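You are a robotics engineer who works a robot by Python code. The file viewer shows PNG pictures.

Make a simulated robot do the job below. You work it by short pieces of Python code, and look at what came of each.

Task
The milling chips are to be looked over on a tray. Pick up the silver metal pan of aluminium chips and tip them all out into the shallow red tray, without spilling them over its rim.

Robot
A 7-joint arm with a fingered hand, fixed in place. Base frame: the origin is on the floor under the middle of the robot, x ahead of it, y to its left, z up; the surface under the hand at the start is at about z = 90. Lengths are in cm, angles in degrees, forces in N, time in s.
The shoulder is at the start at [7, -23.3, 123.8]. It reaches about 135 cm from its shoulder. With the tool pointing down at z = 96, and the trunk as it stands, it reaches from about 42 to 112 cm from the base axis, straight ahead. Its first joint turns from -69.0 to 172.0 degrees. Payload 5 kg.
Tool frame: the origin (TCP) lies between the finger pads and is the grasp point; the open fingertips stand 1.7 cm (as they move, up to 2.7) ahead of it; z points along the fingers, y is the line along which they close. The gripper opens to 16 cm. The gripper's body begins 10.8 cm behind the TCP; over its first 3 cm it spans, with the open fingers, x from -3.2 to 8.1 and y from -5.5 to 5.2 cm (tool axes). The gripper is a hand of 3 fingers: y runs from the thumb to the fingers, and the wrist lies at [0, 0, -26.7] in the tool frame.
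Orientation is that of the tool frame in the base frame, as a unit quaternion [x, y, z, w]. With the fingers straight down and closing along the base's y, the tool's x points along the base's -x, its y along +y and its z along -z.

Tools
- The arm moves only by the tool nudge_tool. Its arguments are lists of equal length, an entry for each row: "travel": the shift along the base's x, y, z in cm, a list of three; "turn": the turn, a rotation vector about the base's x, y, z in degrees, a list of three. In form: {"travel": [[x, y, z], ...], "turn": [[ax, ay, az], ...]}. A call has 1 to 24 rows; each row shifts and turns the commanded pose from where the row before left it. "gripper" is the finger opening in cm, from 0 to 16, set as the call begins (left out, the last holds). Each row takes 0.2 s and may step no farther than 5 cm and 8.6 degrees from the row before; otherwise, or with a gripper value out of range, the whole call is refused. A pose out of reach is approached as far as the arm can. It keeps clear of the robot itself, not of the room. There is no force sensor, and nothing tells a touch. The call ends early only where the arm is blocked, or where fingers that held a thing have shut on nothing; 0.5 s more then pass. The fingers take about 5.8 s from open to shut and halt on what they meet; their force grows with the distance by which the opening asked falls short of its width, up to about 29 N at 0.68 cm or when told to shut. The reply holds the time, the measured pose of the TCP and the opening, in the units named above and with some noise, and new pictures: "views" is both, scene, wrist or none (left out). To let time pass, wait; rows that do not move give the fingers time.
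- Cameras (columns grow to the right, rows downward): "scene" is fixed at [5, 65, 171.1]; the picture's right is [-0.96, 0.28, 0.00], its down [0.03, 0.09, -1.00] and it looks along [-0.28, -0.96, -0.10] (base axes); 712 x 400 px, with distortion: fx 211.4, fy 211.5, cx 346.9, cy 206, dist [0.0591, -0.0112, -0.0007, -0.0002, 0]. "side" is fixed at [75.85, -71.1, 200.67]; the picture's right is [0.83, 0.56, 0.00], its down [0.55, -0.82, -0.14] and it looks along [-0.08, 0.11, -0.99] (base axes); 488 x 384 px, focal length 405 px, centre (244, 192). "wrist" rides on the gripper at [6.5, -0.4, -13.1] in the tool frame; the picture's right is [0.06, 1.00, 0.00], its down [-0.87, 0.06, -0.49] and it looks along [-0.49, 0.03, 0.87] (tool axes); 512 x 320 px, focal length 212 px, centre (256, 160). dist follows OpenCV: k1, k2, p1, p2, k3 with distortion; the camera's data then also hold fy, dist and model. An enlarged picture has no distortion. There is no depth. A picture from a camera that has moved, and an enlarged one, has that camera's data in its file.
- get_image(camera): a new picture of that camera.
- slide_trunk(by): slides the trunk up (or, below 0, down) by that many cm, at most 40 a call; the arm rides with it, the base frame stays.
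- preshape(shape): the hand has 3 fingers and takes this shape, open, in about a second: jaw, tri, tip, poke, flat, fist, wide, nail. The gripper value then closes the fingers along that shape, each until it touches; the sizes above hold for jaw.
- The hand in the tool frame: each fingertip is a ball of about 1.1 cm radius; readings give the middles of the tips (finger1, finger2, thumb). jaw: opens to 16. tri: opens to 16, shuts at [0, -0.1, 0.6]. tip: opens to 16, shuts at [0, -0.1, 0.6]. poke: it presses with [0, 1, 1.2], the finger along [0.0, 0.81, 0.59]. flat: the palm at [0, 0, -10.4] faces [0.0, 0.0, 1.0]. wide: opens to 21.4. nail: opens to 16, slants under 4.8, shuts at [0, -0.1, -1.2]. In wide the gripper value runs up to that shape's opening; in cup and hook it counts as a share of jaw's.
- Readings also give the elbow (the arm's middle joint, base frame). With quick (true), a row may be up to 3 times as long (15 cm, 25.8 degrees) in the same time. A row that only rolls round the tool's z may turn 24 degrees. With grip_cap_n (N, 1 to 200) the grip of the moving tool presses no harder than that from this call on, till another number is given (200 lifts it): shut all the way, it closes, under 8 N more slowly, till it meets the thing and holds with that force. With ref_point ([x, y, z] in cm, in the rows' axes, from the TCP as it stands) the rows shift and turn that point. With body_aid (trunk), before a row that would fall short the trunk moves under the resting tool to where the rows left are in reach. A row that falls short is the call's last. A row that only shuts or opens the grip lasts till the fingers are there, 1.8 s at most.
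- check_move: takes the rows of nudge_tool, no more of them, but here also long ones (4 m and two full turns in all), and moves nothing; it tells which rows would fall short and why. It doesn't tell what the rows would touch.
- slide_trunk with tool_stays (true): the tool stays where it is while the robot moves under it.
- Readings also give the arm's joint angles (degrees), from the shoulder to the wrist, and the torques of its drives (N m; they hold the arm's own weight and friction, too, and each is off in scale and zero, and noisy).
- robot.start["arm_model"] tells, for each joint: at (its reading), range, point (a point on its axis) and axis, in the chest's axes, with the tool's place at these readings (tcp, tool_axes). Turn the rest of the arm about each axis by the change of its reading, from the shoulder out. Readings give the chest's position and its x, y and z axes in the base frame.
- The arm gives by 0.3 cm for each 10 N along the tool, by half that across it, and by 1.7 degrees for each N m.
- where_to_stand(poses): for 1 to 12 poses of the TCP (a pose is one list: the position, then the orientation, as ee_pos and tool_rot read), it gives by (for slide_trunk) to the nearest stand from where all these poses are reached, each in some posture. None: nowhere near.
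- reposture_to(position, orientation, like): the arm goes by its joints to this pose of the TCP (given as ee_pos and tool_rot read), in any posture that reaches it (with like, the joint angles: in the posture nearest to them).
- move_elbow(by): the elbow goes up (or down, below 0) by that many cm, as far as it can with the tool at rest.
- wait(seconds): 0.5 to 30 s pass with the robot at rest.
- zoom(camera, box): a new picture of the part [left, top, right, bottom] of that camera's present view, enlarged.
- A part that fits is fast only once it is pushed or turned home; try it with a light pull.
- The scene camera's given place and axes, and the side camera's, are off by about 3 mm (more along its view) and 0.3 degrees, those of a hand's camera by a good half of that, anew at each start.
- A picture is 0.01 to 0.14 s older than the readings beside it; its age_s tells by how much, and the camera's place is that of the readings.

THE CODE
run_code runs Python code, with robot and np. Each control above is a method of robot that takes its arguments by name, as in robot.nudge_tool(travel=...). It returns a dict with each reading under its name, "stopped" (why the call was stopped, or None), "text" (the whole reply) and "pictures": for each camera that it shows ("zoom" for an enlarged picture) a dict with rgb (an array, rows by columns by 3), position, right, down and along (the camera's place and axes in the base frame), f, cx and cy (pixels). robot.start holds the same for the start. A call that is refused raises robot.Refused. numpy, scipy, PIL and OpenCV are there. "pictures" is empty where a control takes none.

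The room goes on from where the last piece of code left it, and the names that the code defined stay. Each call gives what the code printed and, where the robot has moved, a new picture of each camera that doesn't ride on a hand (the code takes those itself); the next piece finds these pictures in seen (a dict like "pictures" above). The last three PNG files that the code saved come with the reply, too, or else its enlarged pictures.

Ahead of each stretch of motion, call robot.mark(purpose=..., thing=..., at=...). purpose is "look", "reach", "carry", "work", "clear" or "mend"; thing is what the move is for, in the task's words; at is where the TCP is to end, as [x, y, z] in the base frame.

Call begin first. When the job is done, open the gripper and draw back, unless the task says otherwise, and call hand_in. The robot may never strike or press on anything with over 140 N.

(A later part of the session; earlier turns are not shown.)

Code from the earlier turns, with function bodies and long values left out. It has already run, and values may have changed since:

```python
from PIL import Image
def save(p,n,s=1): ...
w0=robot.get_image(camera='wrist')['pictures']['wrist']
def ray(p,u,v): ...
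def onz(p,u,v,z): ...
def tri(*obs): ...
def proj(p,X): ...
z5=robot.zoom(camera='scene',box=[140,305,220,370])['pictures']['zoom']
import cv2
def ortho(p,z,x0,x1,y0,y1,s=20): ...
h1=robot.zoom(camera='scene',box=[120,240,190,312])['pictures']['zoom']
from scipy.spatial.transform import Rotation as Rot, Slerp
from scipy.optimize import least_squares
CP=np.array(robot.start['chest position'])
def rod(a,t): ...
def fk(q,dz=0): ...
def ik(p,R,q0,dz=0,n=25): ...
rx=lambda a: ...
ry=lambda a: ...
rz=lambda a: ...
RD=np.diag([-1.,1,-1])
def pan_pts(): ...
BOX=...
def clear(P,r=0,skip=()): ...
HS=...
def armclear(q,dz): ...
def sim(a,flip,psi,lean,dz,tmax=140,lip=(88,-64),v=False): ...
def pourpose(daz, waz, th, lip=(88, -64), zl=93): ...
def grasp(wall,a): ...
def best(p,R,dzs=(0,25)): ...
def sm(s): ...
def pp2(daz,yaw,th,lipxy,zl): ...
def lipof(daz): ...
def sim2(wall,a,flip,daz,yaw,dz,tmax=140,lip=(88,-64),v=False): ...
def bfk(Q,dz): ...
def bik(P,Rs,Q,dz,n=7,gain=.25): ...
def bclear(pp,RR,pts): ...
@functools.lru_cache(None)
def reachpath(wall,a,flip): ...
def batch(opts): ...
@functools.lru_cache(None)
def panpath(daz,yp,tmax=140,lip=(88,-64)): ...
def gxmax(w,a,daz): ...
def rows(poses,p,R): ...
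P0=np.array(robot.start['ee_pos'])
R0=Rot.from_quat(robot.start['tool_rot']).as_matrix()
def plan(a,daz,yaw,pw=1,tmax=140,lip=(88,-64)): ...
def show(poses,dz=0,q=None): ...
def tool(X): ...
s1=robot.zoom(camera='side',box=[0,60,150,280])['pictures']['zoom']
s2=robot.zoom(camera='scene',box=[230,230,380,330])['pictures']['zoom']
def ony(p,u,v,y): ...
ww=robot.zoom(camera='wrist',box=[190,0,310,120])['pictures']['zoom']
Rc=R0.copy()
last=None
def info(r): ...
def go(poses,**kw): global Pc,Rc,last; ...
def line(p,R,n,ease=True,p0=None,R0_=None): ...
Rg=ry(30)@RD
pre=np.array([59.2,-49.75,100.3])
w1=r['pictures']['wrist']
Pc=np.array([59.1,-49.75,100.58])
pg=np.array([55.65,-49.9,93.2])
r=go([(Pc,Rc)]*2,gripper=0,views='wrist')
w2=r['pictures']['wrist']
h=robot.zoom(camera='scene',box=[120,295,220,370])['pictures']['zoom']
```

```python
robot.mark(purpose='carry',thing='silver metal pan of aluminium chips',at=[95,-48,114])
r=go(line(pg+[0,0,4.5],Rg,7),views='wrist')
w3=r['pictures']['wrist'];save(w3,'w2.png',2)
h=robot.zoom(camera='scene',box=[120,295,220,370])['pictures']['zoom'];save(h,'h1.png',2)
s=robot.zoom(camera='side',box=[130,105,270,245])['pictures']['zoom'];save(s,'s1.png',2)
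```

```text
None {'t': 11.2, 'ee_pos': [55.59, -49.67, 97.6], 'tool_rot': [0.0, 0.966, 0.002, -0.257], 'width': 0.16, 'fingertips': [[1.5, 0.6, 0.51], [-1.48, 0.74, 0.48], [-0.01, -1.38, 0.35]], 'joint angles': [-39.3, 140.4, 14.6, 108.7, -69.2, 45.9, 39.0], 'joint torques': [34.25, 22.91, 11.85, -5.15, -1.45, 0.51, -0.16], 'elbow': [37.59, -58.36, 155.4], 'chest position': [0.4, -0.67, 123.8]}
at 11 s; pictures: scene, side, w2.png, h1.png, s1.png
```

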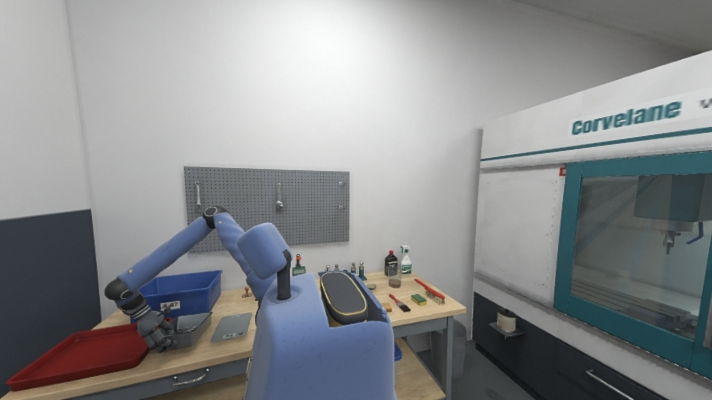

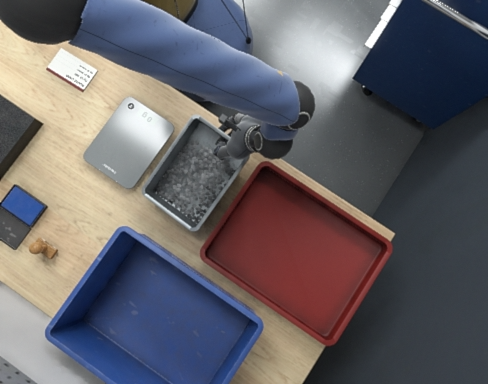

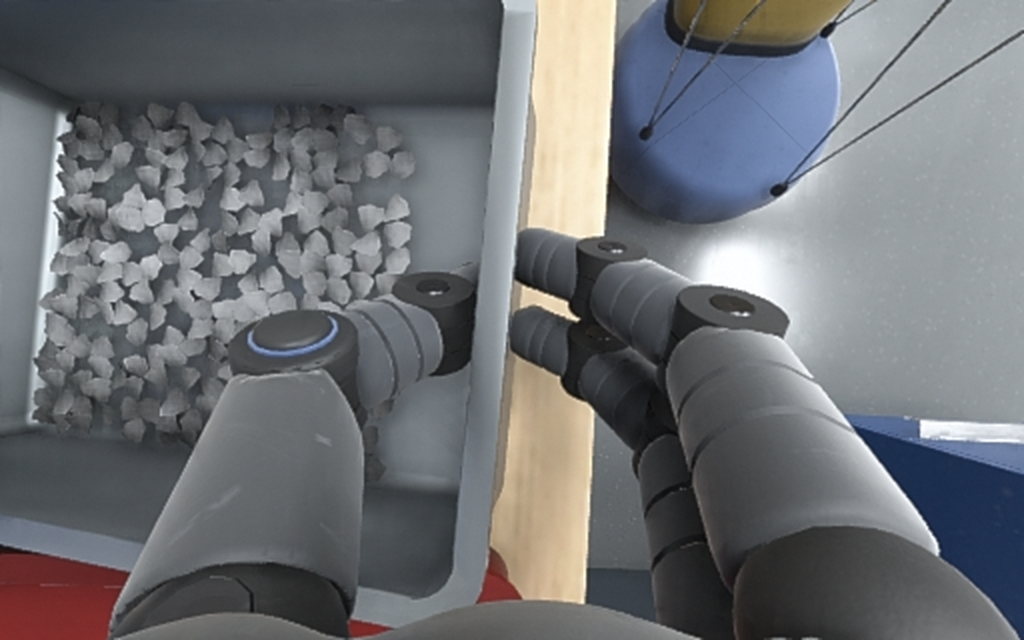

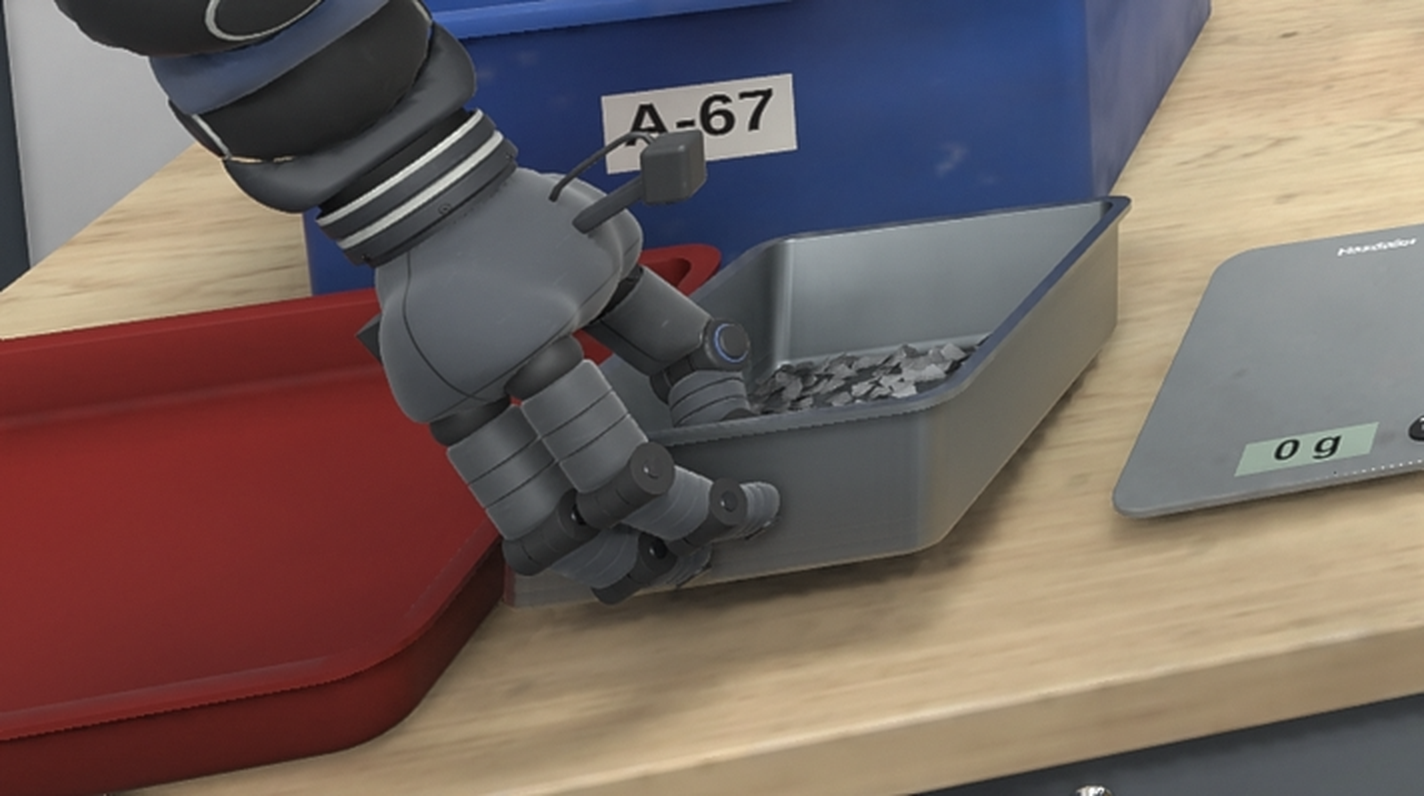

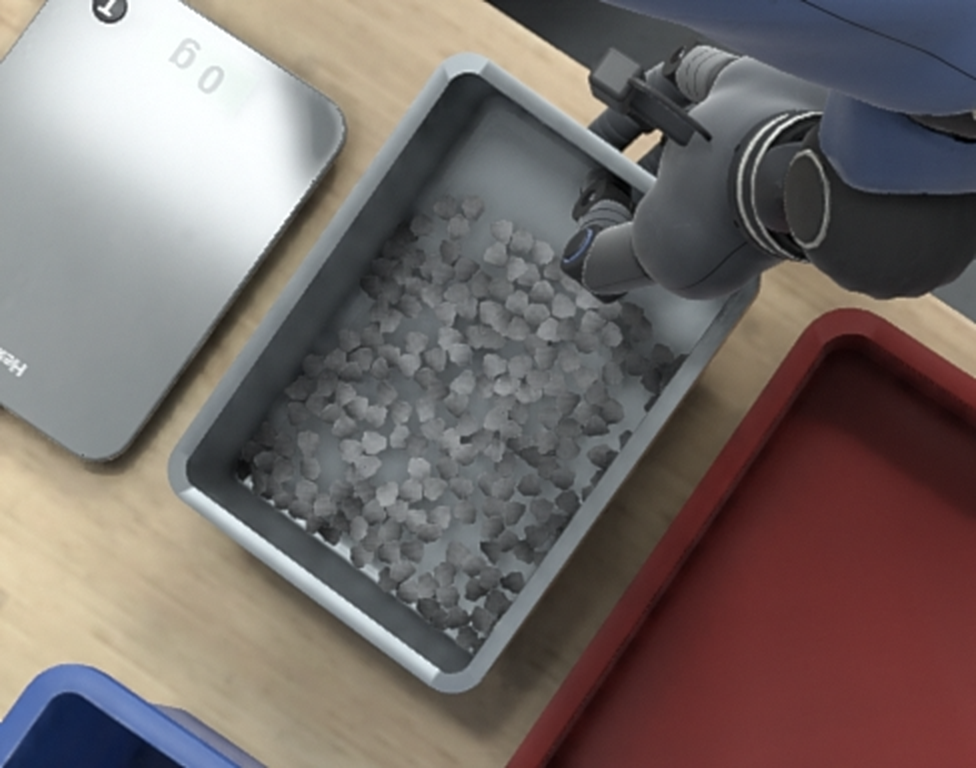

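```python
from scipy.ndimage import map_coordinates,gaussian_filter
PC=np.array([55.42,-61.85,90.0]);PH=6.6
def cal(p):
    p=dict(p);pos=np.array(p['position'],float)
    if abs(pos[2]-200.67)<.1:pos+=[.17,.15,0.1]
    elif abs(pos[1]-65)<.1:pos+=[-1.25,0,0.1]
    p['position']=pos;return p
def rr(hx,hy,r,z,n=12):
    L=[]
    for k,(sx,sy) in enumerate(((1,1),(-1,1),(-1,-1),(1,-1))):
        for a in np.radians(np.linspace(0,90,5)+90*k):L.append([sx*(hx-r)+r*np.cos(a),sy*(hy-r)+r*np.sin(a),z])
    return np.array(L+L[:1])
OUT=rr(9.2,12.7,2.0,PH);INN=rr(8.3,11.8,1.1,PH);BOT=rr(8.35,11.85,1.2,0.1)
def overlay(p,o,R,name=None,s=2):
    p=cal(p);im=np.array(Image.fromarray(np.asarray(p['rgb']).astype('uint8')).resize((p['rgb'].shape[1]*s,p['rgb'].shape[0]*s),Image.LANCZOS))
    for L,c in((OUT,(0,255,0)),(BOT,(255,255,0))):
        X=L@R.T+o;ok=(X-p['position'])@p['along']>1
        uv=proj(p,X)*s
        for i in range(len(L)-1):
            if ok[i] and ok[i+1]:cv2.line(im,tuple(int(v) for v in uv[i]),tuple(int(v) for v in uv[i+1]),c,1,cv2.LINE_AA)
    if name:Image.fromarray(im).save(name)
    return im
CN={'NW':[-8.3,11.8,PH],'NE':[8.3,11.8,PH],'SE':[8.3,-11.8,PH],'SW':[-8.3,-11.8,PH],'nw':[-8,11.5,.2],'ne':[8,11.5,.2],'se':[8,-11.5,.2],'sw':[-8,-11.5,.2]}
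def fit(obs,o,R):
    def f(x):
        Rr=Rot.from_rotvec(x[3:]).as_matrix()@R;L=[]
        for p,k,u,v in obs:
            c,d=ray(cal(p),u/2,v/2);L+=list(np.cross(Rr@CN[k]+o+x[:3]-c,d))
        return np.r_[L,x[:3]*.01,x[3:]*.1]
    s=least_squares(f,np.zeros(6));R=Rot.from_rotvec(s.x[3:]).as_matrix()@R;o=o+s.x[:3]
    Rt=Rot.from_quat(last['tool_rot']).as_matrix();g=R.T@[0,0,-1]
    print('rms',np.sqrt(2*s.cost/len(obs)).round(2),'o',o.round(1),'rot',np.degrees(Rot.from_matrix(R).as_rotvec()).round(1),'tilt',np.degrees(np.arccos(R[2,2])).round(1),'daz',np.degrees(np.arctan2(g[1],g[0])).round(0),'low',(np.vstack([OUT,BOT])@R.T+o)[:,2].min().round(1),
      'tcp in pan',(R.T@(last['ee_pos']-o)).round(2),'sag(tool)',np.degrees(Rot.from_matrix(Rt.T@R@Rg).as_rotvec()).round(1))
    return o,R
o,Rp=fit([(s,'NW',465,63),(s,'SW',178,478),(s,'SE',455,684),(h,'NW',935,400),(h,'SW',1120,199),(h,'SE',778,241),(h,'nw',920,548),(w3,'sw',62,110),(w3,'se',27,425)],PC,np.eye(3))
overlay(h,o,Rp,'h1.png');overlay(s,o,Rp,'s1.png');overlay(w3,o,Rp,'w2.png')
for b in (0,8,15,22):
    for dzz in (6,13):
        print(b,dzz,robot.check_move(travel=[[0,0,dzz]],turn=[[-b,0,b*.3]])['text'].split('\n')[0][:200])
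```

```text
rms 0.16 o [ 55.1 -61.2  92.3] rot [10.1 -1.  -2.3] tilt 10.2 daz -94.0 low 90.2 tcp in pan [ 0.06 12.29  3.22] sag(tool) [-9.7 -0.8 -3. ]
0 6 every row is in reach
0 13 every row is in reach
8 6 every row is in reach
8 13 every row is in reach
15 6 every row is in reach
15 13 would fall short: row 1 (row 1: joint 2, 5 at its end (1 is at the shoulder); short by 1.8 cm and 2.0 degrees; another posture of the arm reaches the last pose; with body_aid the robot looks for a pla
22 6 would fall short: row 1 (row 1: joint 2, 5 at its end (1 is at the shoulder); short by 0.6 cm and 2.0 degrees; the last pose is in reach with the trunk moved by 5.0 cm; with body_aid the robot looks f
22 13 would fall short: row 1 (row 1: joint 2, 5 at its end (1 is at the shoulder); short by 3.8 cm and 7.0 degrees; the last pose is in reach with the trunk moved by 10.0 cm; with body_aid the robot looks
at 11 s; pictures: scene, side, h1.png, s1.png, w2.png
```

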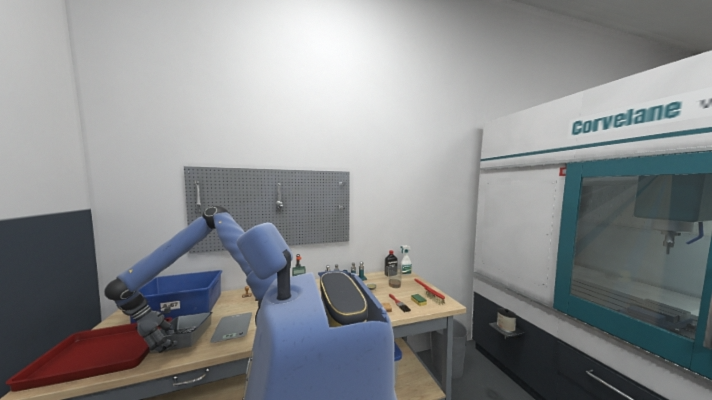

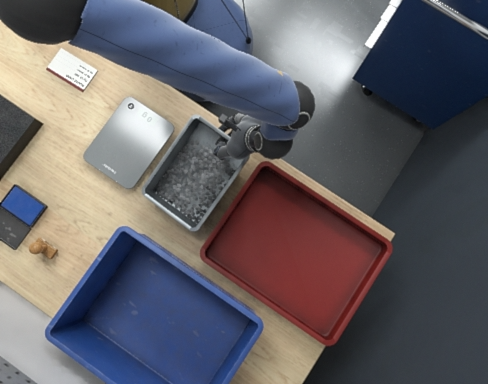

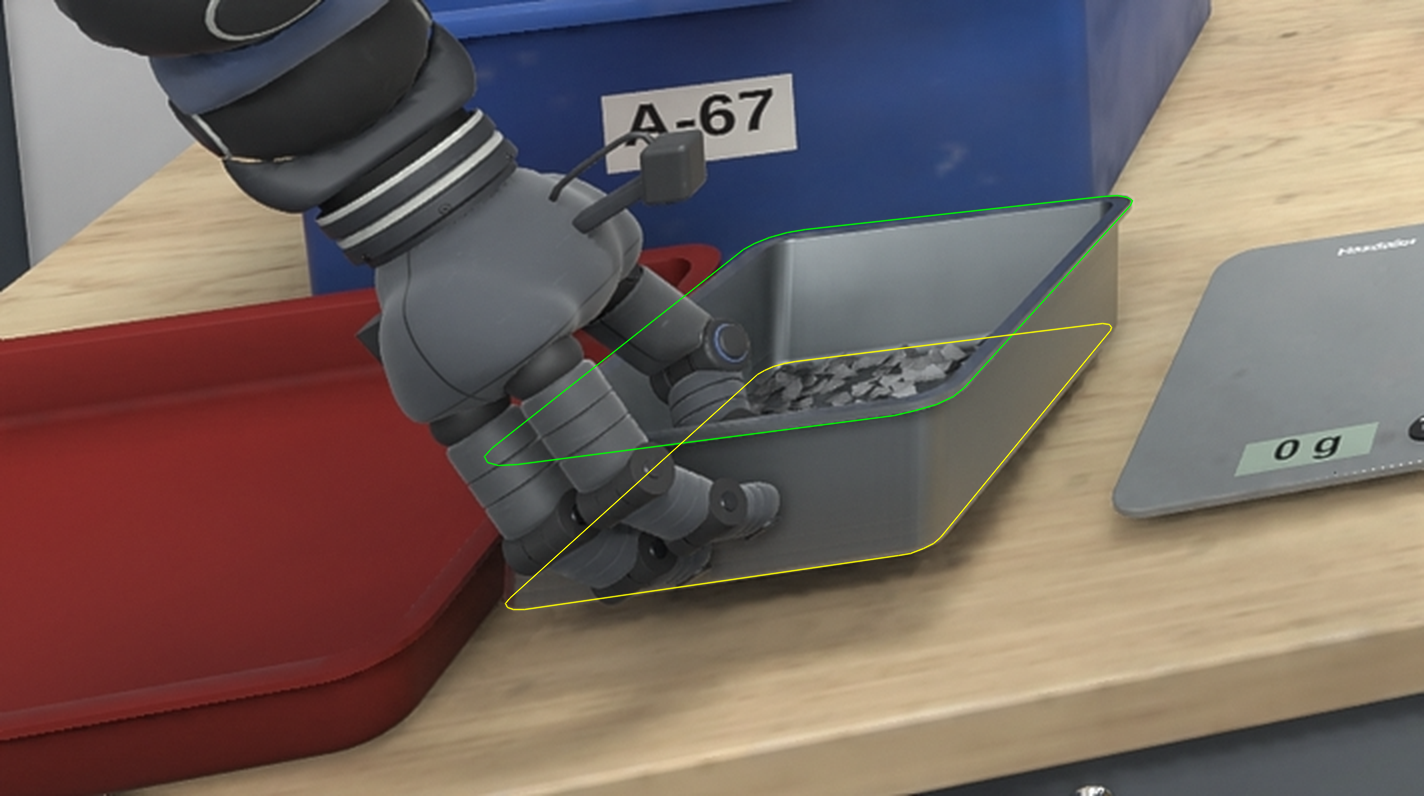

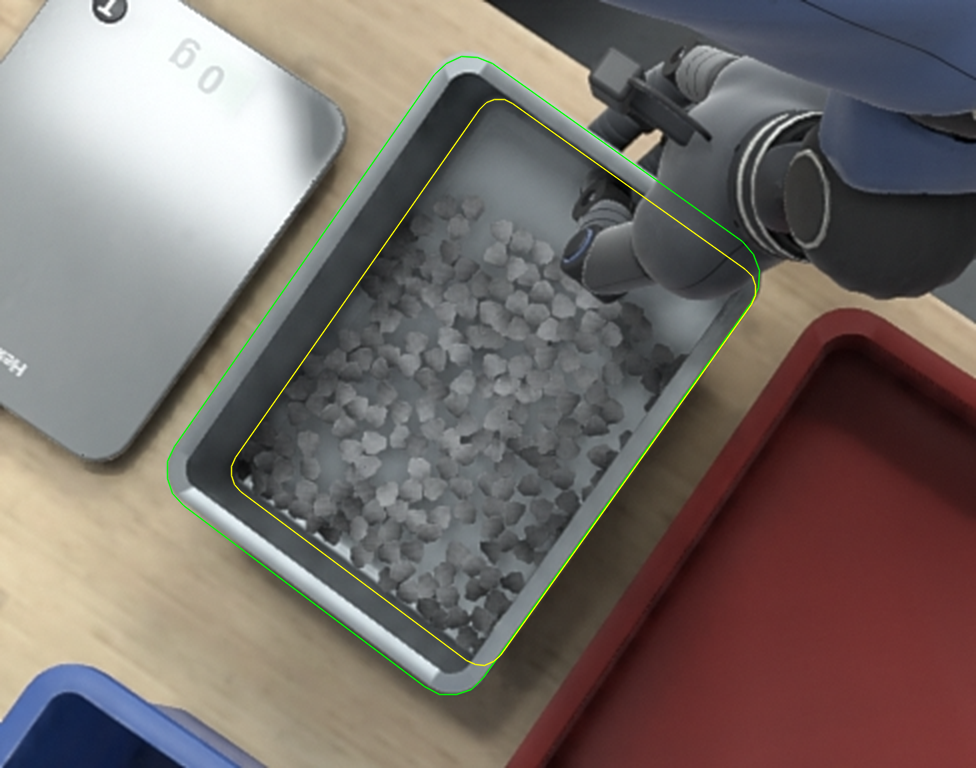

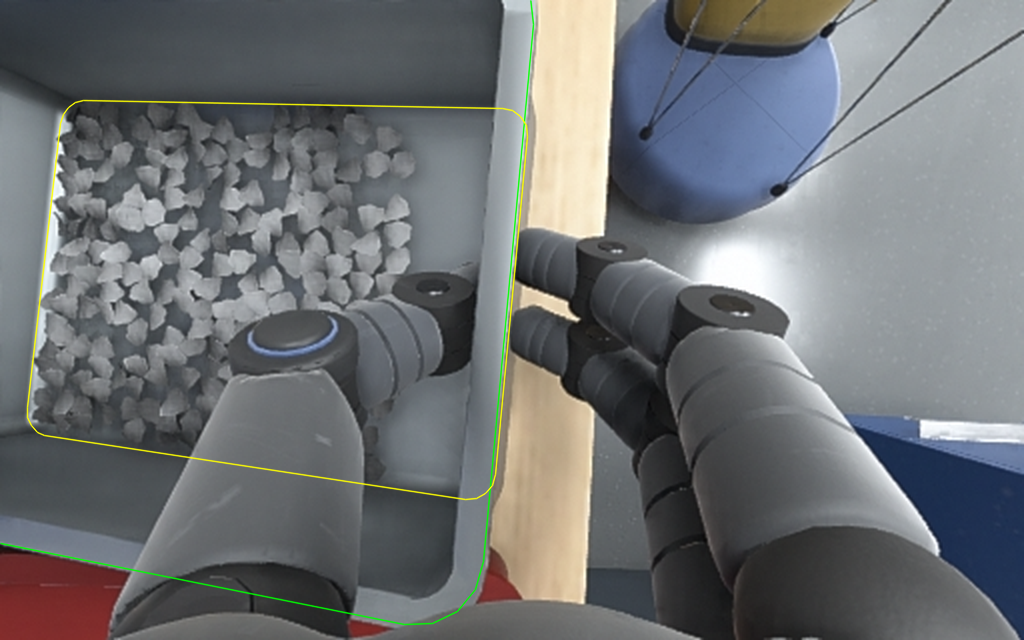

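```python
rv=lambda v:Rot.from_rotvec(np.radians(v)).as_matrix()
r=go(line(pg+[0.3,-0.6,11.5],rv([-7,0,3.5])@Rg,10),views='wrist')
w=r['pictures']['wrist'];save(w,'w2.png',2)
h=robot.zoom(camera='scene',box=[120,285,220,360])['pictures']['zoom'];save(h,'h1.png',2)
s=robot.zoom(camera='side',box=[125,100,265,240])['pictures']['zoom'];save(s,'s1.png',2)
```

```text
None {'t': 13.6, 'ee_pos': [55.82, -50.3, 104.67], 'tool_rot': [-0.013, 0.963, -0.064, -0.261], 'width': 0.17, 'fingertips': [[1.46, 0.46, 0.44], [-1.5, 0.81, 0.53], [0.05, -1.42, 0.49]], 'joint angles': [-34.7, 146.8, 13.1, 109.2, -74.5, 47.3, 35.3], 'joint torques': [34.68, 21.63, 10.12, -7.29, -1.91, 0.04, -0.17], 'elbow': [37.26, -53.33, 160.55], 'chest position': [0.4, -0.65, 123.8]}
at 14 s; pictures: scene, side, w2.png, h1.png, s1.png
```

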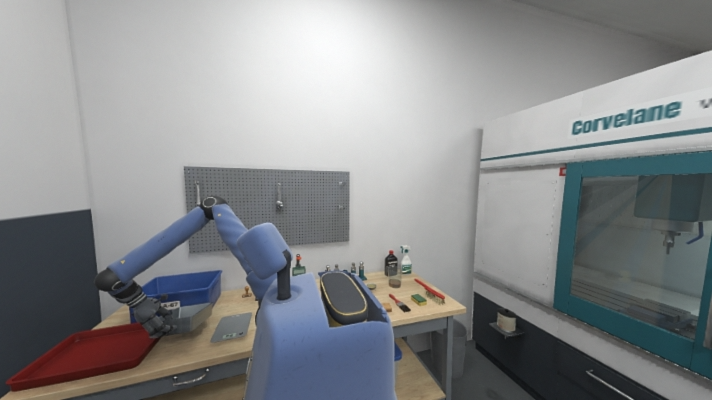

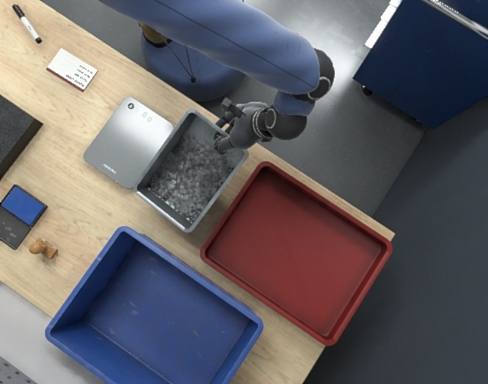

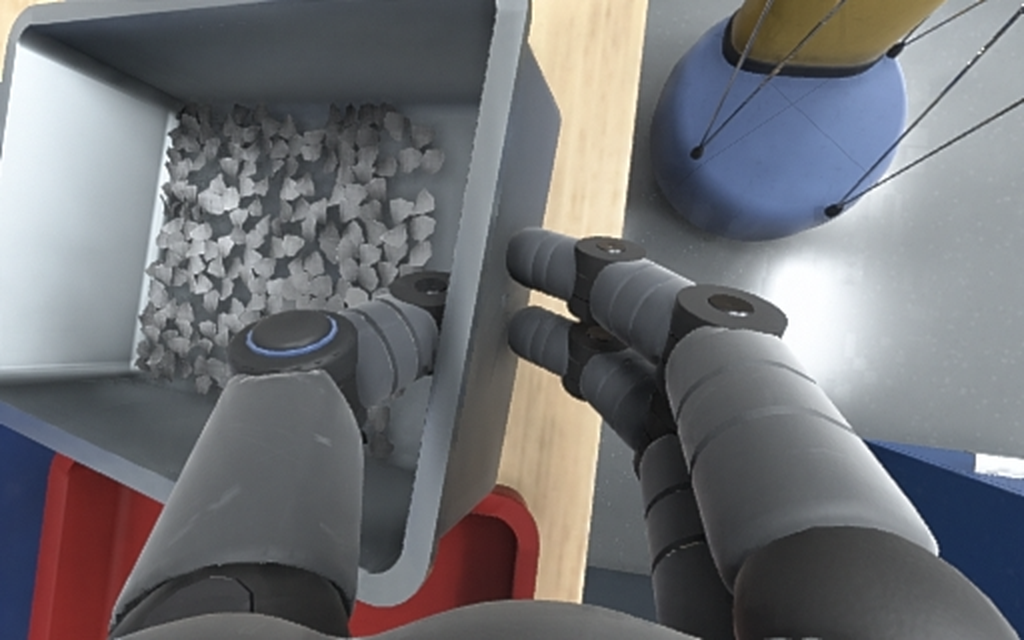

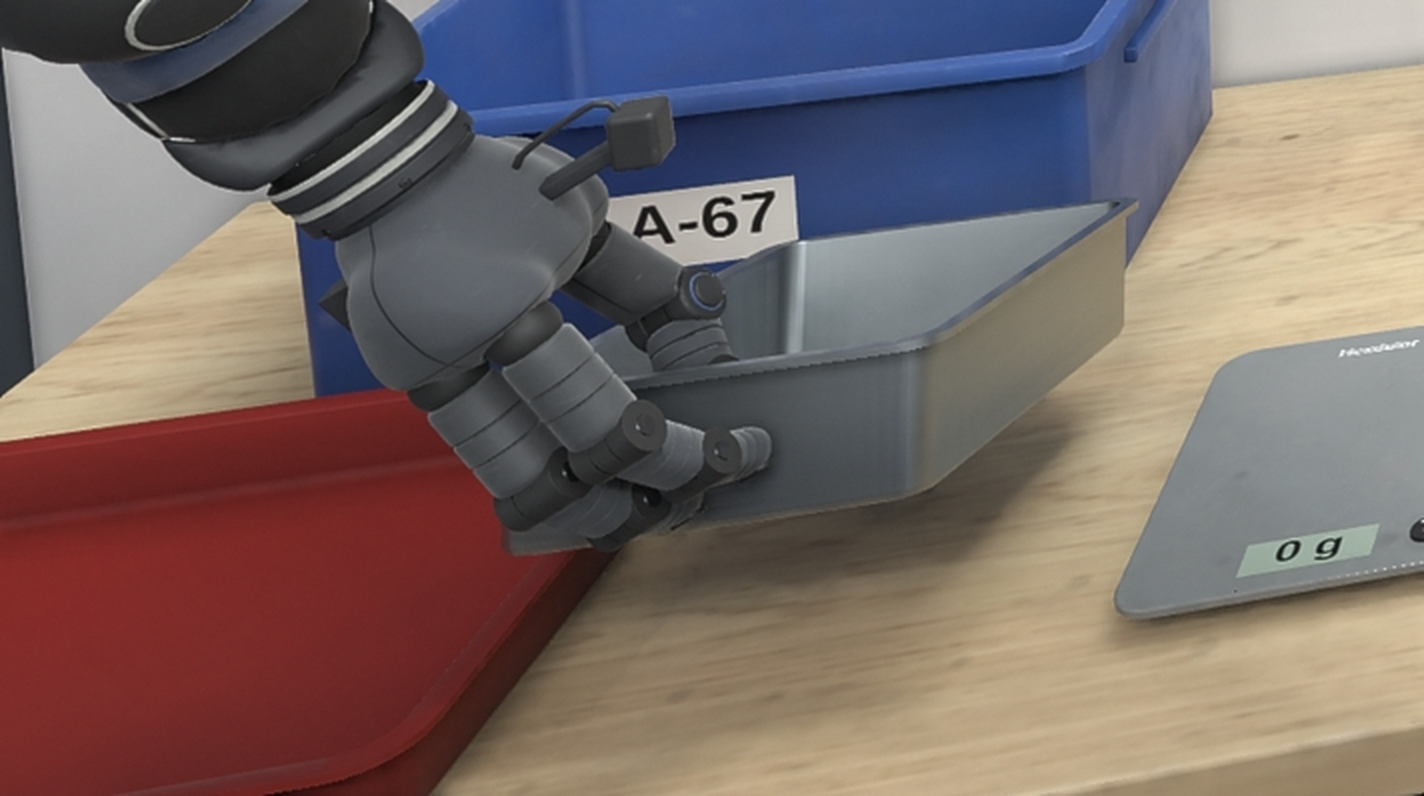

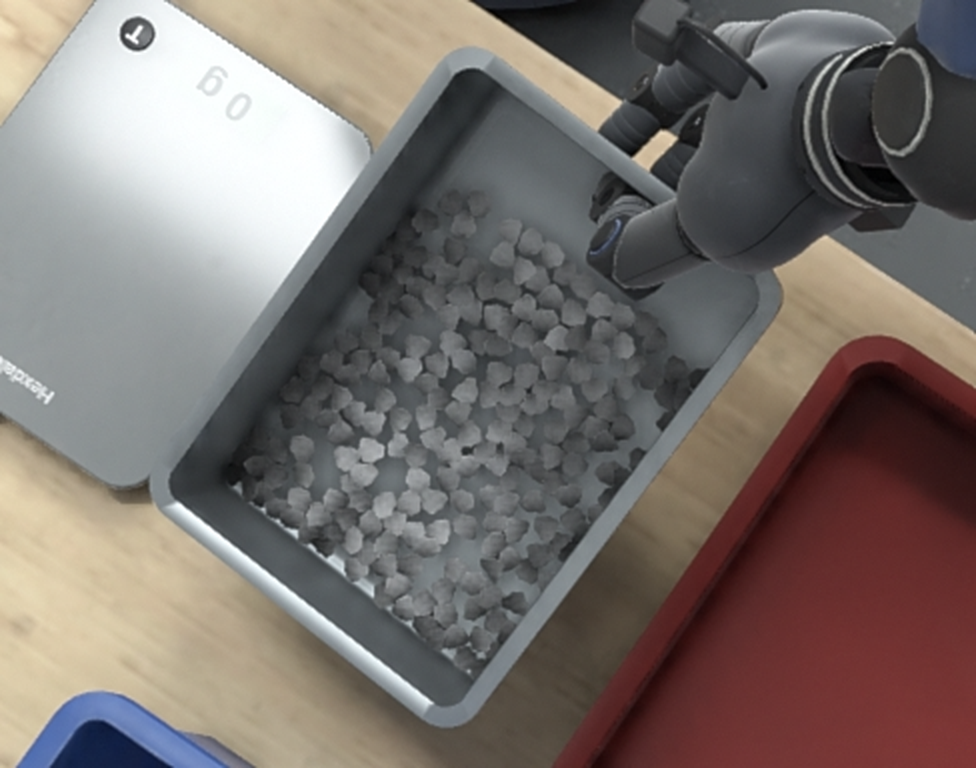

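```python
o,Rp=fit([(s,'NW',468,57),(s,'SW',162,492),(s,'SE',448,717),(s,'NE',770,283),(h,'NW',932,337),(h,'SW',1128,201),(h,'SE',790,243),(h,'nw',918,492),(w,'sw',175,108),(w,'se',133,367),(w,'SW',22,21),(w,'NE',400,590)],o,Rp)
overlay(h,o,Rp,'h1.png');overlay(w,o,Rp,'w2.png')
```

```text
rms 0.22 o [ 54.8 -61.5  98.6] rot [14.4  0.6 -3.8] tilt 14.4 daz -86.0 low 95.7 tcp in pan [ 0.17 12.37  3.07] sag(tool) [-21.8   0.   -4.5]
at 14 s; pictures: h1.png, w2.png
```

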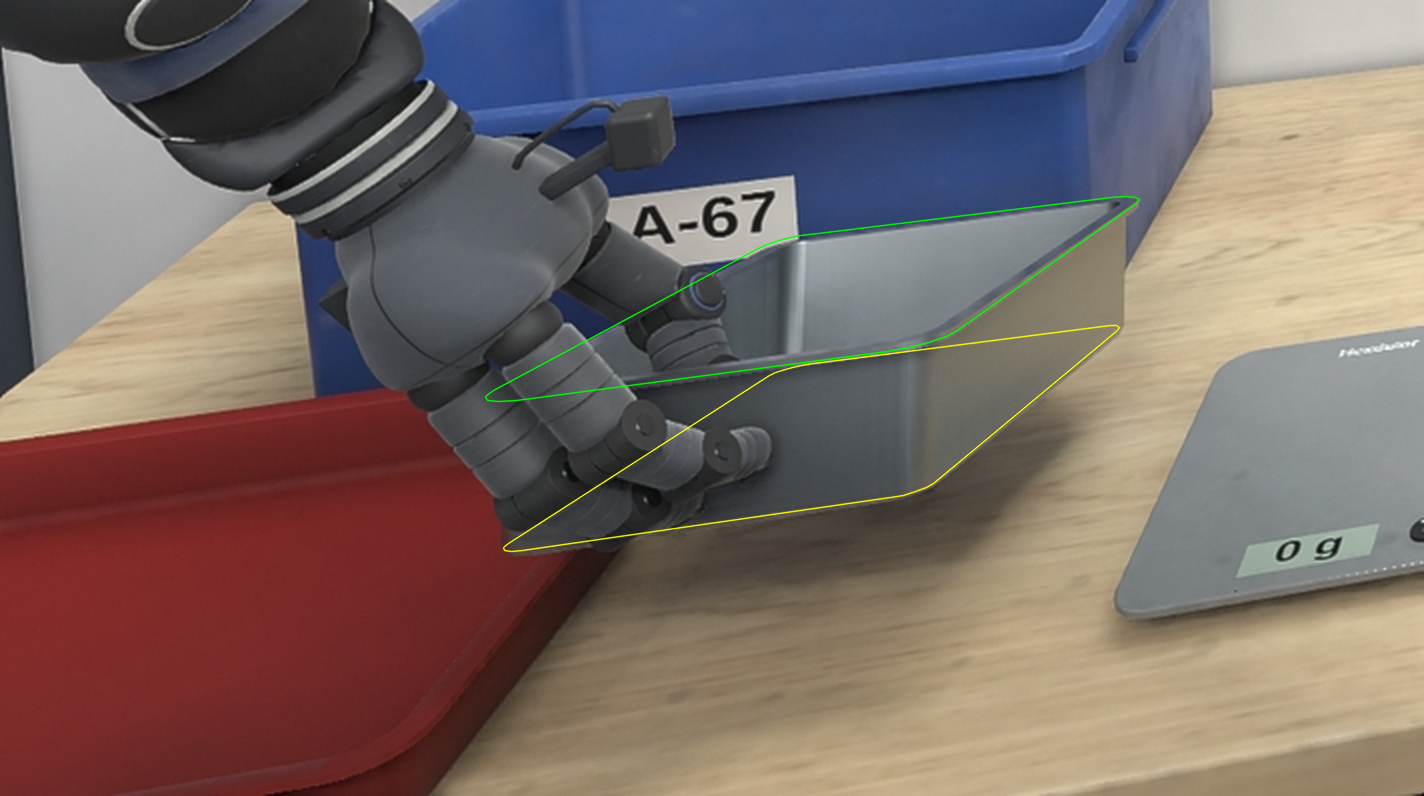

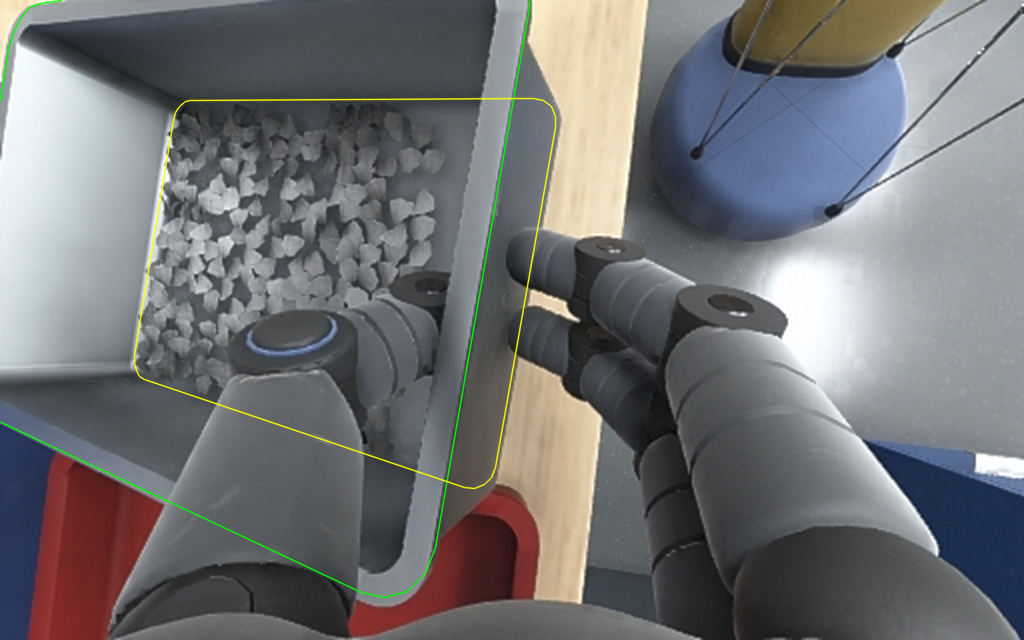

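```python
PP=np.vstack([pan_pts()*[1,1,1]]);PP=np.vstack([a+(b-a)*t for L in (OUT,BOT) for a,b in zip(L[:-1],L[1:]) for t in (np.linspace(0,1,12)[:,None] if np.linalg.norm(b-a)>3 else [0])])
TP=np.array([0.17,12.3,3.1]);LIP=np.array([-8.6,-12.1,PH])
KX,KZ=-26,9.3
def panR(daz,yaw,th):
    d=np.array([np.cos(np.radians(daz)),np.sin(np.radians(daz)),0]);return rz(yaw)@rod(np.cross([0,0,1],d),np.radians(th))
def sagof(Rp):
    g=Rg.T@Rp.T@[0,0,-1];return np.array([KX*g[2],0,KZ*g[0]])
def state(daz,yaw,th,lx,ly,zl,ds=(0,0,0)):
    R=panR(daz,yaw,th);o=np.array([lx,ly,0])-R@LIP;o[2]=zl-(PP@R.T)[:,2].min()
    return o,R,o+R@TP,R@Rg@rv(sagof(R)+ds).T
from scipy.interpolate import PchipInterpolator as PI
def keys(K,n,ease=True):
    K=np.array(K,float);f=PI(K[:,0],K[:,1:]);ss=np.arange(1,n+1)/n
    if ease:
        v=np.minimum(1,np.minimum(np.arange(n)+.6,n-np.arange(n)-.4)/4);ss=np.cumsum(v)/v.sum()
    return [state(*f(s)[:6],f(s)[6:9] if K.shape[1]>7 else (0,0,0)) for s in ss]
def report(S,step=1):
    q=np.array(last['joint angles'])
    for i,(o_,R_,p,R) in enumerate(S):
        q,e=ik(p,R,q,last['chest position'][2]-CP[2]);pts=fk(q)[2]
        if i%step==0 or i==len(S)-1:print(i,'tilt',round(np.degrees(np.arccos(R_[2,2]))),p.round(1),'pan',clear(PP@R_.T+o_),'hand',clear(HS[:,:3]@R.T+p,HS[:,3]),'arm',armclear(q,0),q.round(0),round(e,1),'el',pts[3].round(0))
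def chk(poses):
    T,W=rows(poses,Pc,Rc);print('max step',np.linalg.norm(T,axis=1).max().round(1),np.linalg.norm(W,axis=1).max().round(1),robot.check_move(travel=T,turn=W)['text'].split('\n')[0][:300])
lip0=o+Rp@LIP;print(lip0)
k0=[-86,-3.8,14.4,lip0[0],lip0[1],95.7]
st=state(*k0);print(st[2]-Pc,np.degrees(Rot.from_matrix(st[3]@Rc.T).as_rotvec()))
k1=[-125,-34,50,88.5,-64,94]
S1=keys([[0]+k0,[.15,-95,-6,17,lip0[0]+3,-73,98.3],[.55,-115,-18,32,69,-69,98],[1]+k1],24)
report(S1,2);chk([x[2:] for x in S1])
S2=keys([[0]+k1,[.5,-128,-42,95,88.5,-64,93],[1,-138,-42,140,89.5,-64,94.5]],12,False)
report(S2);chk([x[2:] for x in S1[1::2]+S2])
```

```text
[ 45.45380815 -74.27270578 102.18520891]
[-0.12882589  0.11735794  0.01806744] [ 0.39457604  0.34606271 -0.45125113]
0 tilt 14 [ 55.9 -50.3 104.9] pan (4.8, 'rimW') hand (14.7, 'rimW') arm (14.6, 'rimW') [-35. 147.  13. 108. -75.  47.  34.] 0.0 el [ 37. -54. 160.]
2 tilt 15 [ 57.  -50.1 106.3] pan (4.6, 'rimW') hand (15.8, 'rimN') arm (15.6, 'rimW') [-35. 147.  14. 107. -76.  49.  34.] 0.0 el [ 37. -53. 161.]
4 tilt 17 [ 59.8 -49.7 108.4] pan (4.7, 'rimW') hand (17.3, 'rimW') arm (17.2, 'rimN') [-35. 147.  15. 103. -77.  51.  32.] 0.0 el [ 37. -53. 161.]
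6 tilt 20 [ 64.5 -49.5 109.7] pan (4.7, 'rimW') hand (18.6, 'rimW') arm (18.5, 'rimN') [-37. 147.  17.  96. -79.  53.  29.] 0.1 el [ 39. -53. 160.]
8 tilt 24 [ 70.9 -49.6 111.1] pan (4.6, 'rimW') hand (20.5, 'rimN') arm (20.2, 'rimN') [-41. 147.  21.  85. -82.  56.  25.] 0.3 el [ 41. -53. 157.]
10 tilt 28 [ 77.5 -49.8 112.6] pan (3.8, 'rimW') hand (22.3, 'rimN') arm (21.7, 'rimN') [-46. 147.  25.  74. -84.  58.  22.] 1.3 el [ 44. -53. 155.]
12 tilt 32 [ 83.4 -50.  113.8] pan (4.9, 'rimW') hand (23.8, 'rimN') arm (22.8, 'rimN') [-50. 147.  26.  64. -84.  60.  20.] 3.6 el [ 46. -53. 152.]
14 tilt 36 [ 88.5 -50.2 114.7] pan (5.7, 'bin') hand (21.4, 'wall') arm (21.6, 'bin') [-54. 147.  29.  55. -84.  62.  20.] 5.4 el [ 48. -52. 150.]
16 tilt 40 [ 93.2 -50.4 115. ] pan (6.0, 'bin') hand (19.0, 'wall') arm (20.2, 'bin') [-56. 147.  31.  49. -81.  62.  23.] 7.2 el [ 49. -52. 148.]
18 tilt 44 [ 97.5 -50.6 115. ] pan (5.9, 'table') hand (16.7, 'wall') arm (19.5, 'wall') [-58. 147.  31.  46. -72.  63.  33.] 7.6 el [ 49. -52. 147.]
20 tilt 48 [101.3 -50.8 114.7] pan (4.8, 'table') hand (14.0, 'wall') arm (16.0, 'wall') [-59. 147.  33.  44. -65.  61.  41.] 6.9 el [ 50. -52. 146.]
22 tilt 50 [103.3 -50.9 114.5] pan (4.1, 'table') hand (12.3, 'wall') arm (14.1, 'wall') [-60. 147.  34.  44. -61.  59.  45.] 6.2 el [ 50. -52. 145.]
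23 tilt 50 [103.6 -50.9 114.5] pan (4.0, 'table') hand (12.0, 'wall') arm (13.8, 'wall') [-60. 147.  34.  44. -59.  59.  47.] 6.0 el [ 50. -52. 145.]
max step 3.4 3.0 would fall short: row 11, 14 (row 11: joint 2, 5 at its end (1 is at the shoulder); short by 2.4 cm and 1.0 degrees; another posture of the arm reaches the last pose; with body_aid the robot looks for a place from which the rows are in reach)
0 tilt 58 [101.8 -52.2 115.7] pan (3.7, 'table') hand (14.9, 'wall') arm (14.9, 'wall') [-53. 140.  37.  60. -47.  49.  57.] 0.0 el [ 45. -57. 148.]
1 tilt 65 [ 99.6 -53.3 116.5] pan (3.4, 'table') hand (18.1, 'wall') arm (18.1, 'wall') [-50. 131.  42.  70. -42.  39.  59.] 0.0 el [ 38. -64. 146.]
2 tilt 72 [ 97.2 -54.3 117.1] pan (3.2, 'table') hand (21.6, 'bin') arm (21.5, 'bin') [-47. 121.  44.  80. -37.  30.  59.] 0.0 el [ 32. -70. 143.]
3 tilt 80 [ 94.4 -55.  117.2] pan (3.1, 'table') hand (20.0, 'bin') arm (19.9, 'bin') [-46. 113.  45.  88. -31.  23.  57.] 0.0 el [ 26. -74. 139.]
4 tilt 88 [ 91.5 -55.5 117.6] pan (3.0, 'table') hand (18.6, 'bin') arm (13.9, 'gauge') [-45. 105.  46.  95. -24.  18.  54.] 0.0 el [ 21. -77. 134.]
5 tilt 95 [ 88.4 -55.8 117.9] pan (3.0, 'table') hand (16.5, 'bin') arm (7.2, 'gauge') [-45.  97.  46. 101. -17.  15.  48.] 0.0 el [ 16. -79. 129.]
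6 tilt 102 [ 85.3 -55.9 117.7] pan (3.0, 'table') hand (12.9, 'bin') arm (1.9, 'gauge') [-46.  91.  45. 105.  -8.  14.  42.] 0.0 el [ 12. -79. 124.]
7 tilt 110 [ 82.5 -55.7 117.2] pan (3.2, 'table') hand (9.8, 'bin') arm (-1.4, 'gauge') [-48.  87.  42. 108.   3.  14.  35.] 0.0 el [  9. -80. 121.]
8 tilt 118 [ 79.8 -55.1 116.3] pan (3.4, 'table') hand (7.9, 'bin') arm (-3.0, 'gauge') [-49.  85.  37. 110.  16.  15.  29.] 0.0 el [  7. -80. 120.]
9 tilt 125 [ 77.5 -54.3 115.1] pan (3.7, 'table') hand (8.1, 'bin') arm (-2.5, 'gauge') [-49.  86.  28. 110.  32.  16.  23.] 0.0 el [  8. -80. 120.]
10 tilt 132 [ 75.7 -53.1 113.6] pan (4.1, 'table') hand (5.7, 'rimW') arm (2.5, 'gauge') [-51.  93.  17. 109.  54.  16.  19.] 0.0 el [ 13. -79. 123.]
11 tilt 140 [ 74.3 -51.7 111.9] pan (4.5, 'table') hand (2.6, 'rimW') arm (-1.8, 'table') [-65. 103.  17. 106.  77.  13.  15.] 0.0 el [ 21. -78. 126.]
max step 6.8 9.6 would fall short: row 6, 7, 8, 9, 10, 11, 12 (row 6: joint 2, 5 at its end (1 is at the shoulder); short by 4.6 cm and 3.0 degrees; another posture of the arm reaches the last pose; with body_aid the robot looks for a place from which the rows are in reach)
at 14 s; pictures: scene, side
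```

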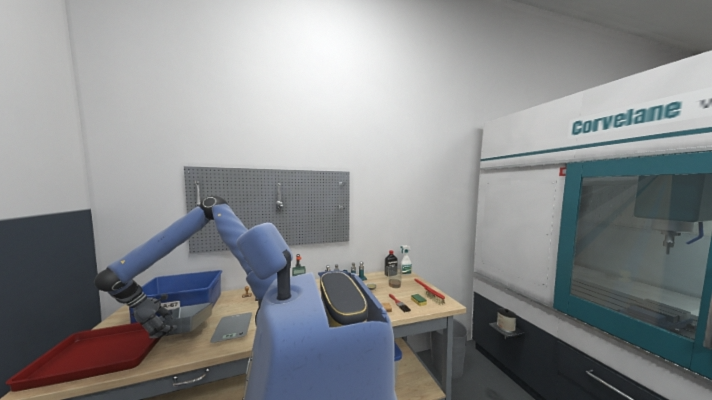

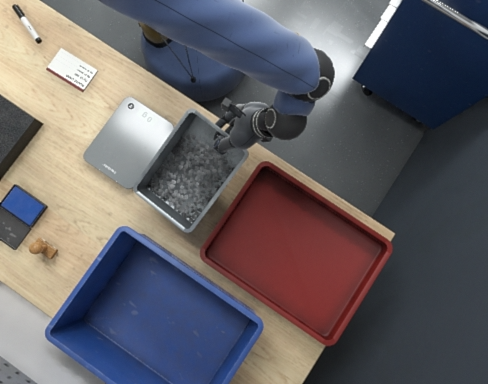

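```python
for (d1,y1,t1,x1),(dm,ym,tm) in (((-135,-25,50,82),(-130,-10,34)),((-130,-25,52,83),(-125,-10,35)),((-135,-18,48,82),(-130,-8,32))):
    k1=[d1,y1,t1,x1,-66,94.5]
    S1=keys([[0]+k0,[.15,-102,-4,19,lip0[0]+2.5,-73,98.0],[.62,dm,ym,tm,68,-69,97.8],[1]+k1],24)
    report(S1,4);chk([x[2:] for x in S1])
    S2=keys([[0]+k1,[.25,-130,-36,73,88,-64.5,93.2],[.5,-128,-42,95,89,-64,93],[1,-138,-42,140,89.5,-64,94.5]],12,False)
    chk([x[2:] for x in S1[1::2]+S2])
```

```text
0 tilt 15 [ 55.9 -50.3 104.9] pan (4.8, 'rimW') hand (14.8, 'rimW') arm (14.7, 'rimN') [-35. 146.  13. 108. -75.  47.  34.] 0.0 el [ 37. -54. 160.]
4 tilt 19 [ 58.4 -49.5 109.1] pan (5.1, 'rimW') hand (18.6, 'rimW') arm (18.5, 'rimW') [-31. 145.  14. 106. -75.  49.  33.] 0.0 el [ 34. -55. 162.]
8 tilt 25 [ 65.9 -48.6 111.3] pan (5.3, 'rimW') hand (21.0, 'rimW') arm (20.9, 'rimN') [-32. 145.  18. 100. -72.  49.  33.] 0.0 el [ 35. -55. 161.]
12 tilt 32 [ 76.  -48.  112.8] pan (3.5, 'rimW') hand (23.0, 'rimN') arm (22.8, 'rimN') [-37. 145.  24.  89. -70.  47.  35.] 0.0 el [ 38. -54. 159.]
16 tilt 39 [ 84.6 -48.  114.1] pan (7.2, 'table') hand (24.0, 'rimN') arm (23.9, 'rimN') [-42. 144.  30.  79. -68.  45.  38.] 0.0 el [ 41. -55. 156.]
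20 tilt 47 [ 92.6 -49.1 113.9] pan (5.2, 'table') hand (23.0, 'wall') arm (23.0, 'wall') [-48. 141.  38.  72. -65.  40.  44.] 0.0 el [ 43. -57. 152.]
23 tilt 50 [ 94.9 -49.5 113.7] pan (4.5, 'table') hand (21.3, 'wall') arm (21.3, 'wall') [-51. 140.  41.  70. -64.  37.  46.] 0.0 el [ 43. -58. 150.]
max step 2.6 3.2 every row is in reach
max step 5.2 9.9 every row is in reach
0 tilt 15 [ 55.9 -50.3 104.9] pan (4.8, 'rimW') hand (14.8, 'rimW') arm (14.7, 'rimN') [-35. 146.  13. 108. -75.  47.  34.] 0.0 el [ 37. -54. 160.]
4 tilt 19 [ 58.4 -49.5 109.1] pan (5.1, 'rimW') hand (18.6, 'rimW') arm (18.5, 'rimW') [-31. 145.  14. 106. -75.  49.  33.] 0.0 el [ 34. -55. 162.]
8 tilt 25 [ 65.9 -48.7 111.5] pan (5.2, 'rimW') hand (21.2, 'rimW') arm (21.1, 'rimN') [-32. 145.  18.  99. -72.  50.  32.] 0.0 el [ 35. -55. 161.]
12 tilt 32 [ 75.9 -48.3 113.4] pan (3.5, 'rimW') hand (23.4, 'rimN') arm (23.2, 'rimN') [-37. 145.  23.  87. -70.  51.  32.] 0.0 el [ 38. -54. 159.]
16 tilt 40 [ 84.6 -48.6 114.9] pan (7.2, 'table') hand (24.6, 'rimN') arm (24.5, 'rimN') [-42. 144.  29.  77. -68.  50.  35.] 0.0 el [ 41. -55. 156.]
20 tilt 49 [ 92.9 -49.8 115. ] pan (5.2, 'table') hand (22.6, 'wall') arm (22.6, 'wall') [-49. 140.  38.  69. -63.  45.  41.] 0.0 el [ 43. -57. 151.]
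23 tilt 52 [ 95.3 -50.4 114.9] pan (4.5, 'table') hand (21.0, 'wall') arm (21.0, 'wall') [-51. 139.  41.  67. -62.  43.  43.] 0.0 el [ 43. -58. 149.]
max step 2.6 3.4 every row is in reach
max step 5.2 9.9 every row is in reach
0 tilt 15 [ 55.9 -50.3 104.9] pan (4.8, 'rimW') hand (14.8, 'rimW') arm (14.7, 'rimN') [-35. 146.  13. 108. -75.  47.  34.] 0.0 el [ 37. -54. 160.]
4 tilt 19 [ 58.4 -49.5 109.1] pan (5.1, 'rimW') hand (18.6, 'rimW') arm (18.5, 'rimW') [-31. 145.  14. 106. -75.  49.  33.] 0.0 el [ 34. -55. 162.]
8 tilt 24 [ 65.8 -48.5 111. ] pan (5.2, 'rimW') hand (20.7, 'rimN') arm (20.6, 'rimN') [-33. 145.  18. 100. -72.  49.  34.] 0.0 el [ 35. -55. 161.]
12 tilt 30 [ 75.6 -47.5 112.3] pan (3.5, 'rimW') hand (22.4, 'rimN') arm (22.3, 'rimN') [-38. 146.  24.  89. -71.  47.  34.] 0.0 el [ 39. -53. 159.]
16 tilt 37 [ 83.8 -47.1 113.4] pan (7.2, 'table') hand (23.4, 'rimN') arm (23.3, 'rimN') [-43. 146.  29.  80. -69.  46.  36.] 0.0 el [ 42. -54. 156.]
20 tilt 45 [ 91.2 -47.6 113.4] pan (5.2, 'table') hand (23.0, 'rimN') arm (22.9, 'rimN') [-48. 143.  37.  73. -66.  41.  40.] 0.0 el [ 43. -56. 152.]
23 tilt 48 [ 93.3 -47.8 113.3] pan (4.5, 'table') hand (22.3, 'wall') arm (22.3, 'wall') [-50. 141.  40.  71. -65.  39.  41.] 0.0 el [ 44. -57. 151.]
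max step 2.5 2.8 every row is in reach
max step 5.1 12.0 every row is in reach
at 14 s; pictures: scene, side
```

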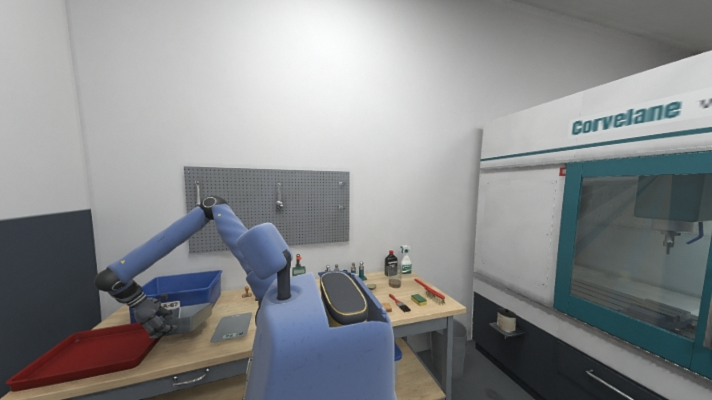

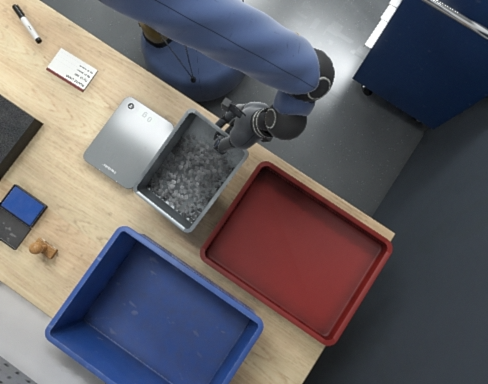

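```python
k1=[-135,-23,48,82,-66,94.8]
S1=keys([[0]+k0,[.15,-102,-4,19,lip0[0]+2.5,-73,98.0],[.62,-130,-9,32,68,-69,98.2],[1]+k1],24)
chk([x[2:] for x in S1])
robot.mark(purpose='carry',thing='silver metal pan of aluminium chips',at=S1[-1][2].round(1).tolist())
r=go([x[2:] for x in S1],views='wrist')
def look(st):
    global w,h,s
    w=last['pictures']['wrist'];overlay(w,*st[:2],'w2.png')
    h=robot.zoom(camera='scene',box=[0,270,200,395])['pictures']['zoom'];overlay(h,*st[:2],'h1.png')
    s=robot.zoom(camera='side',box=[185,140,410,355])['pictures']['zoom'];overlay(s,*st[:2],'s1.png')
look(S1[-1])
```

```text
max step 2.6 3.2 every row is in reach
None {'t': 18.7, 'ee_pos': [94.89, -48.84, 113.47], 'tool_rot': [0.123, 0.987, 0.078, 0.074], 'width': 0.13, 'fingertips': [[1.47, 0.7, 0.56], [-1.49, 0.67, 0.49], [0.05, -1.42, 0.49]], 'joint angles': [-48.1, 143.3, 35.4, 70.8, -60.7, 41.0, 47.3], 'joint torques': [46.65, 18.77, 15.68, -10.09, 0.15, -0.69, -0.29], 'elbow': [43.55, -55.0, 152.39], 'chest position': [0.6, -0.67, 123.66]}
at 19 s; pictures: scene, side, w2.png, h1.png, s1.png
```

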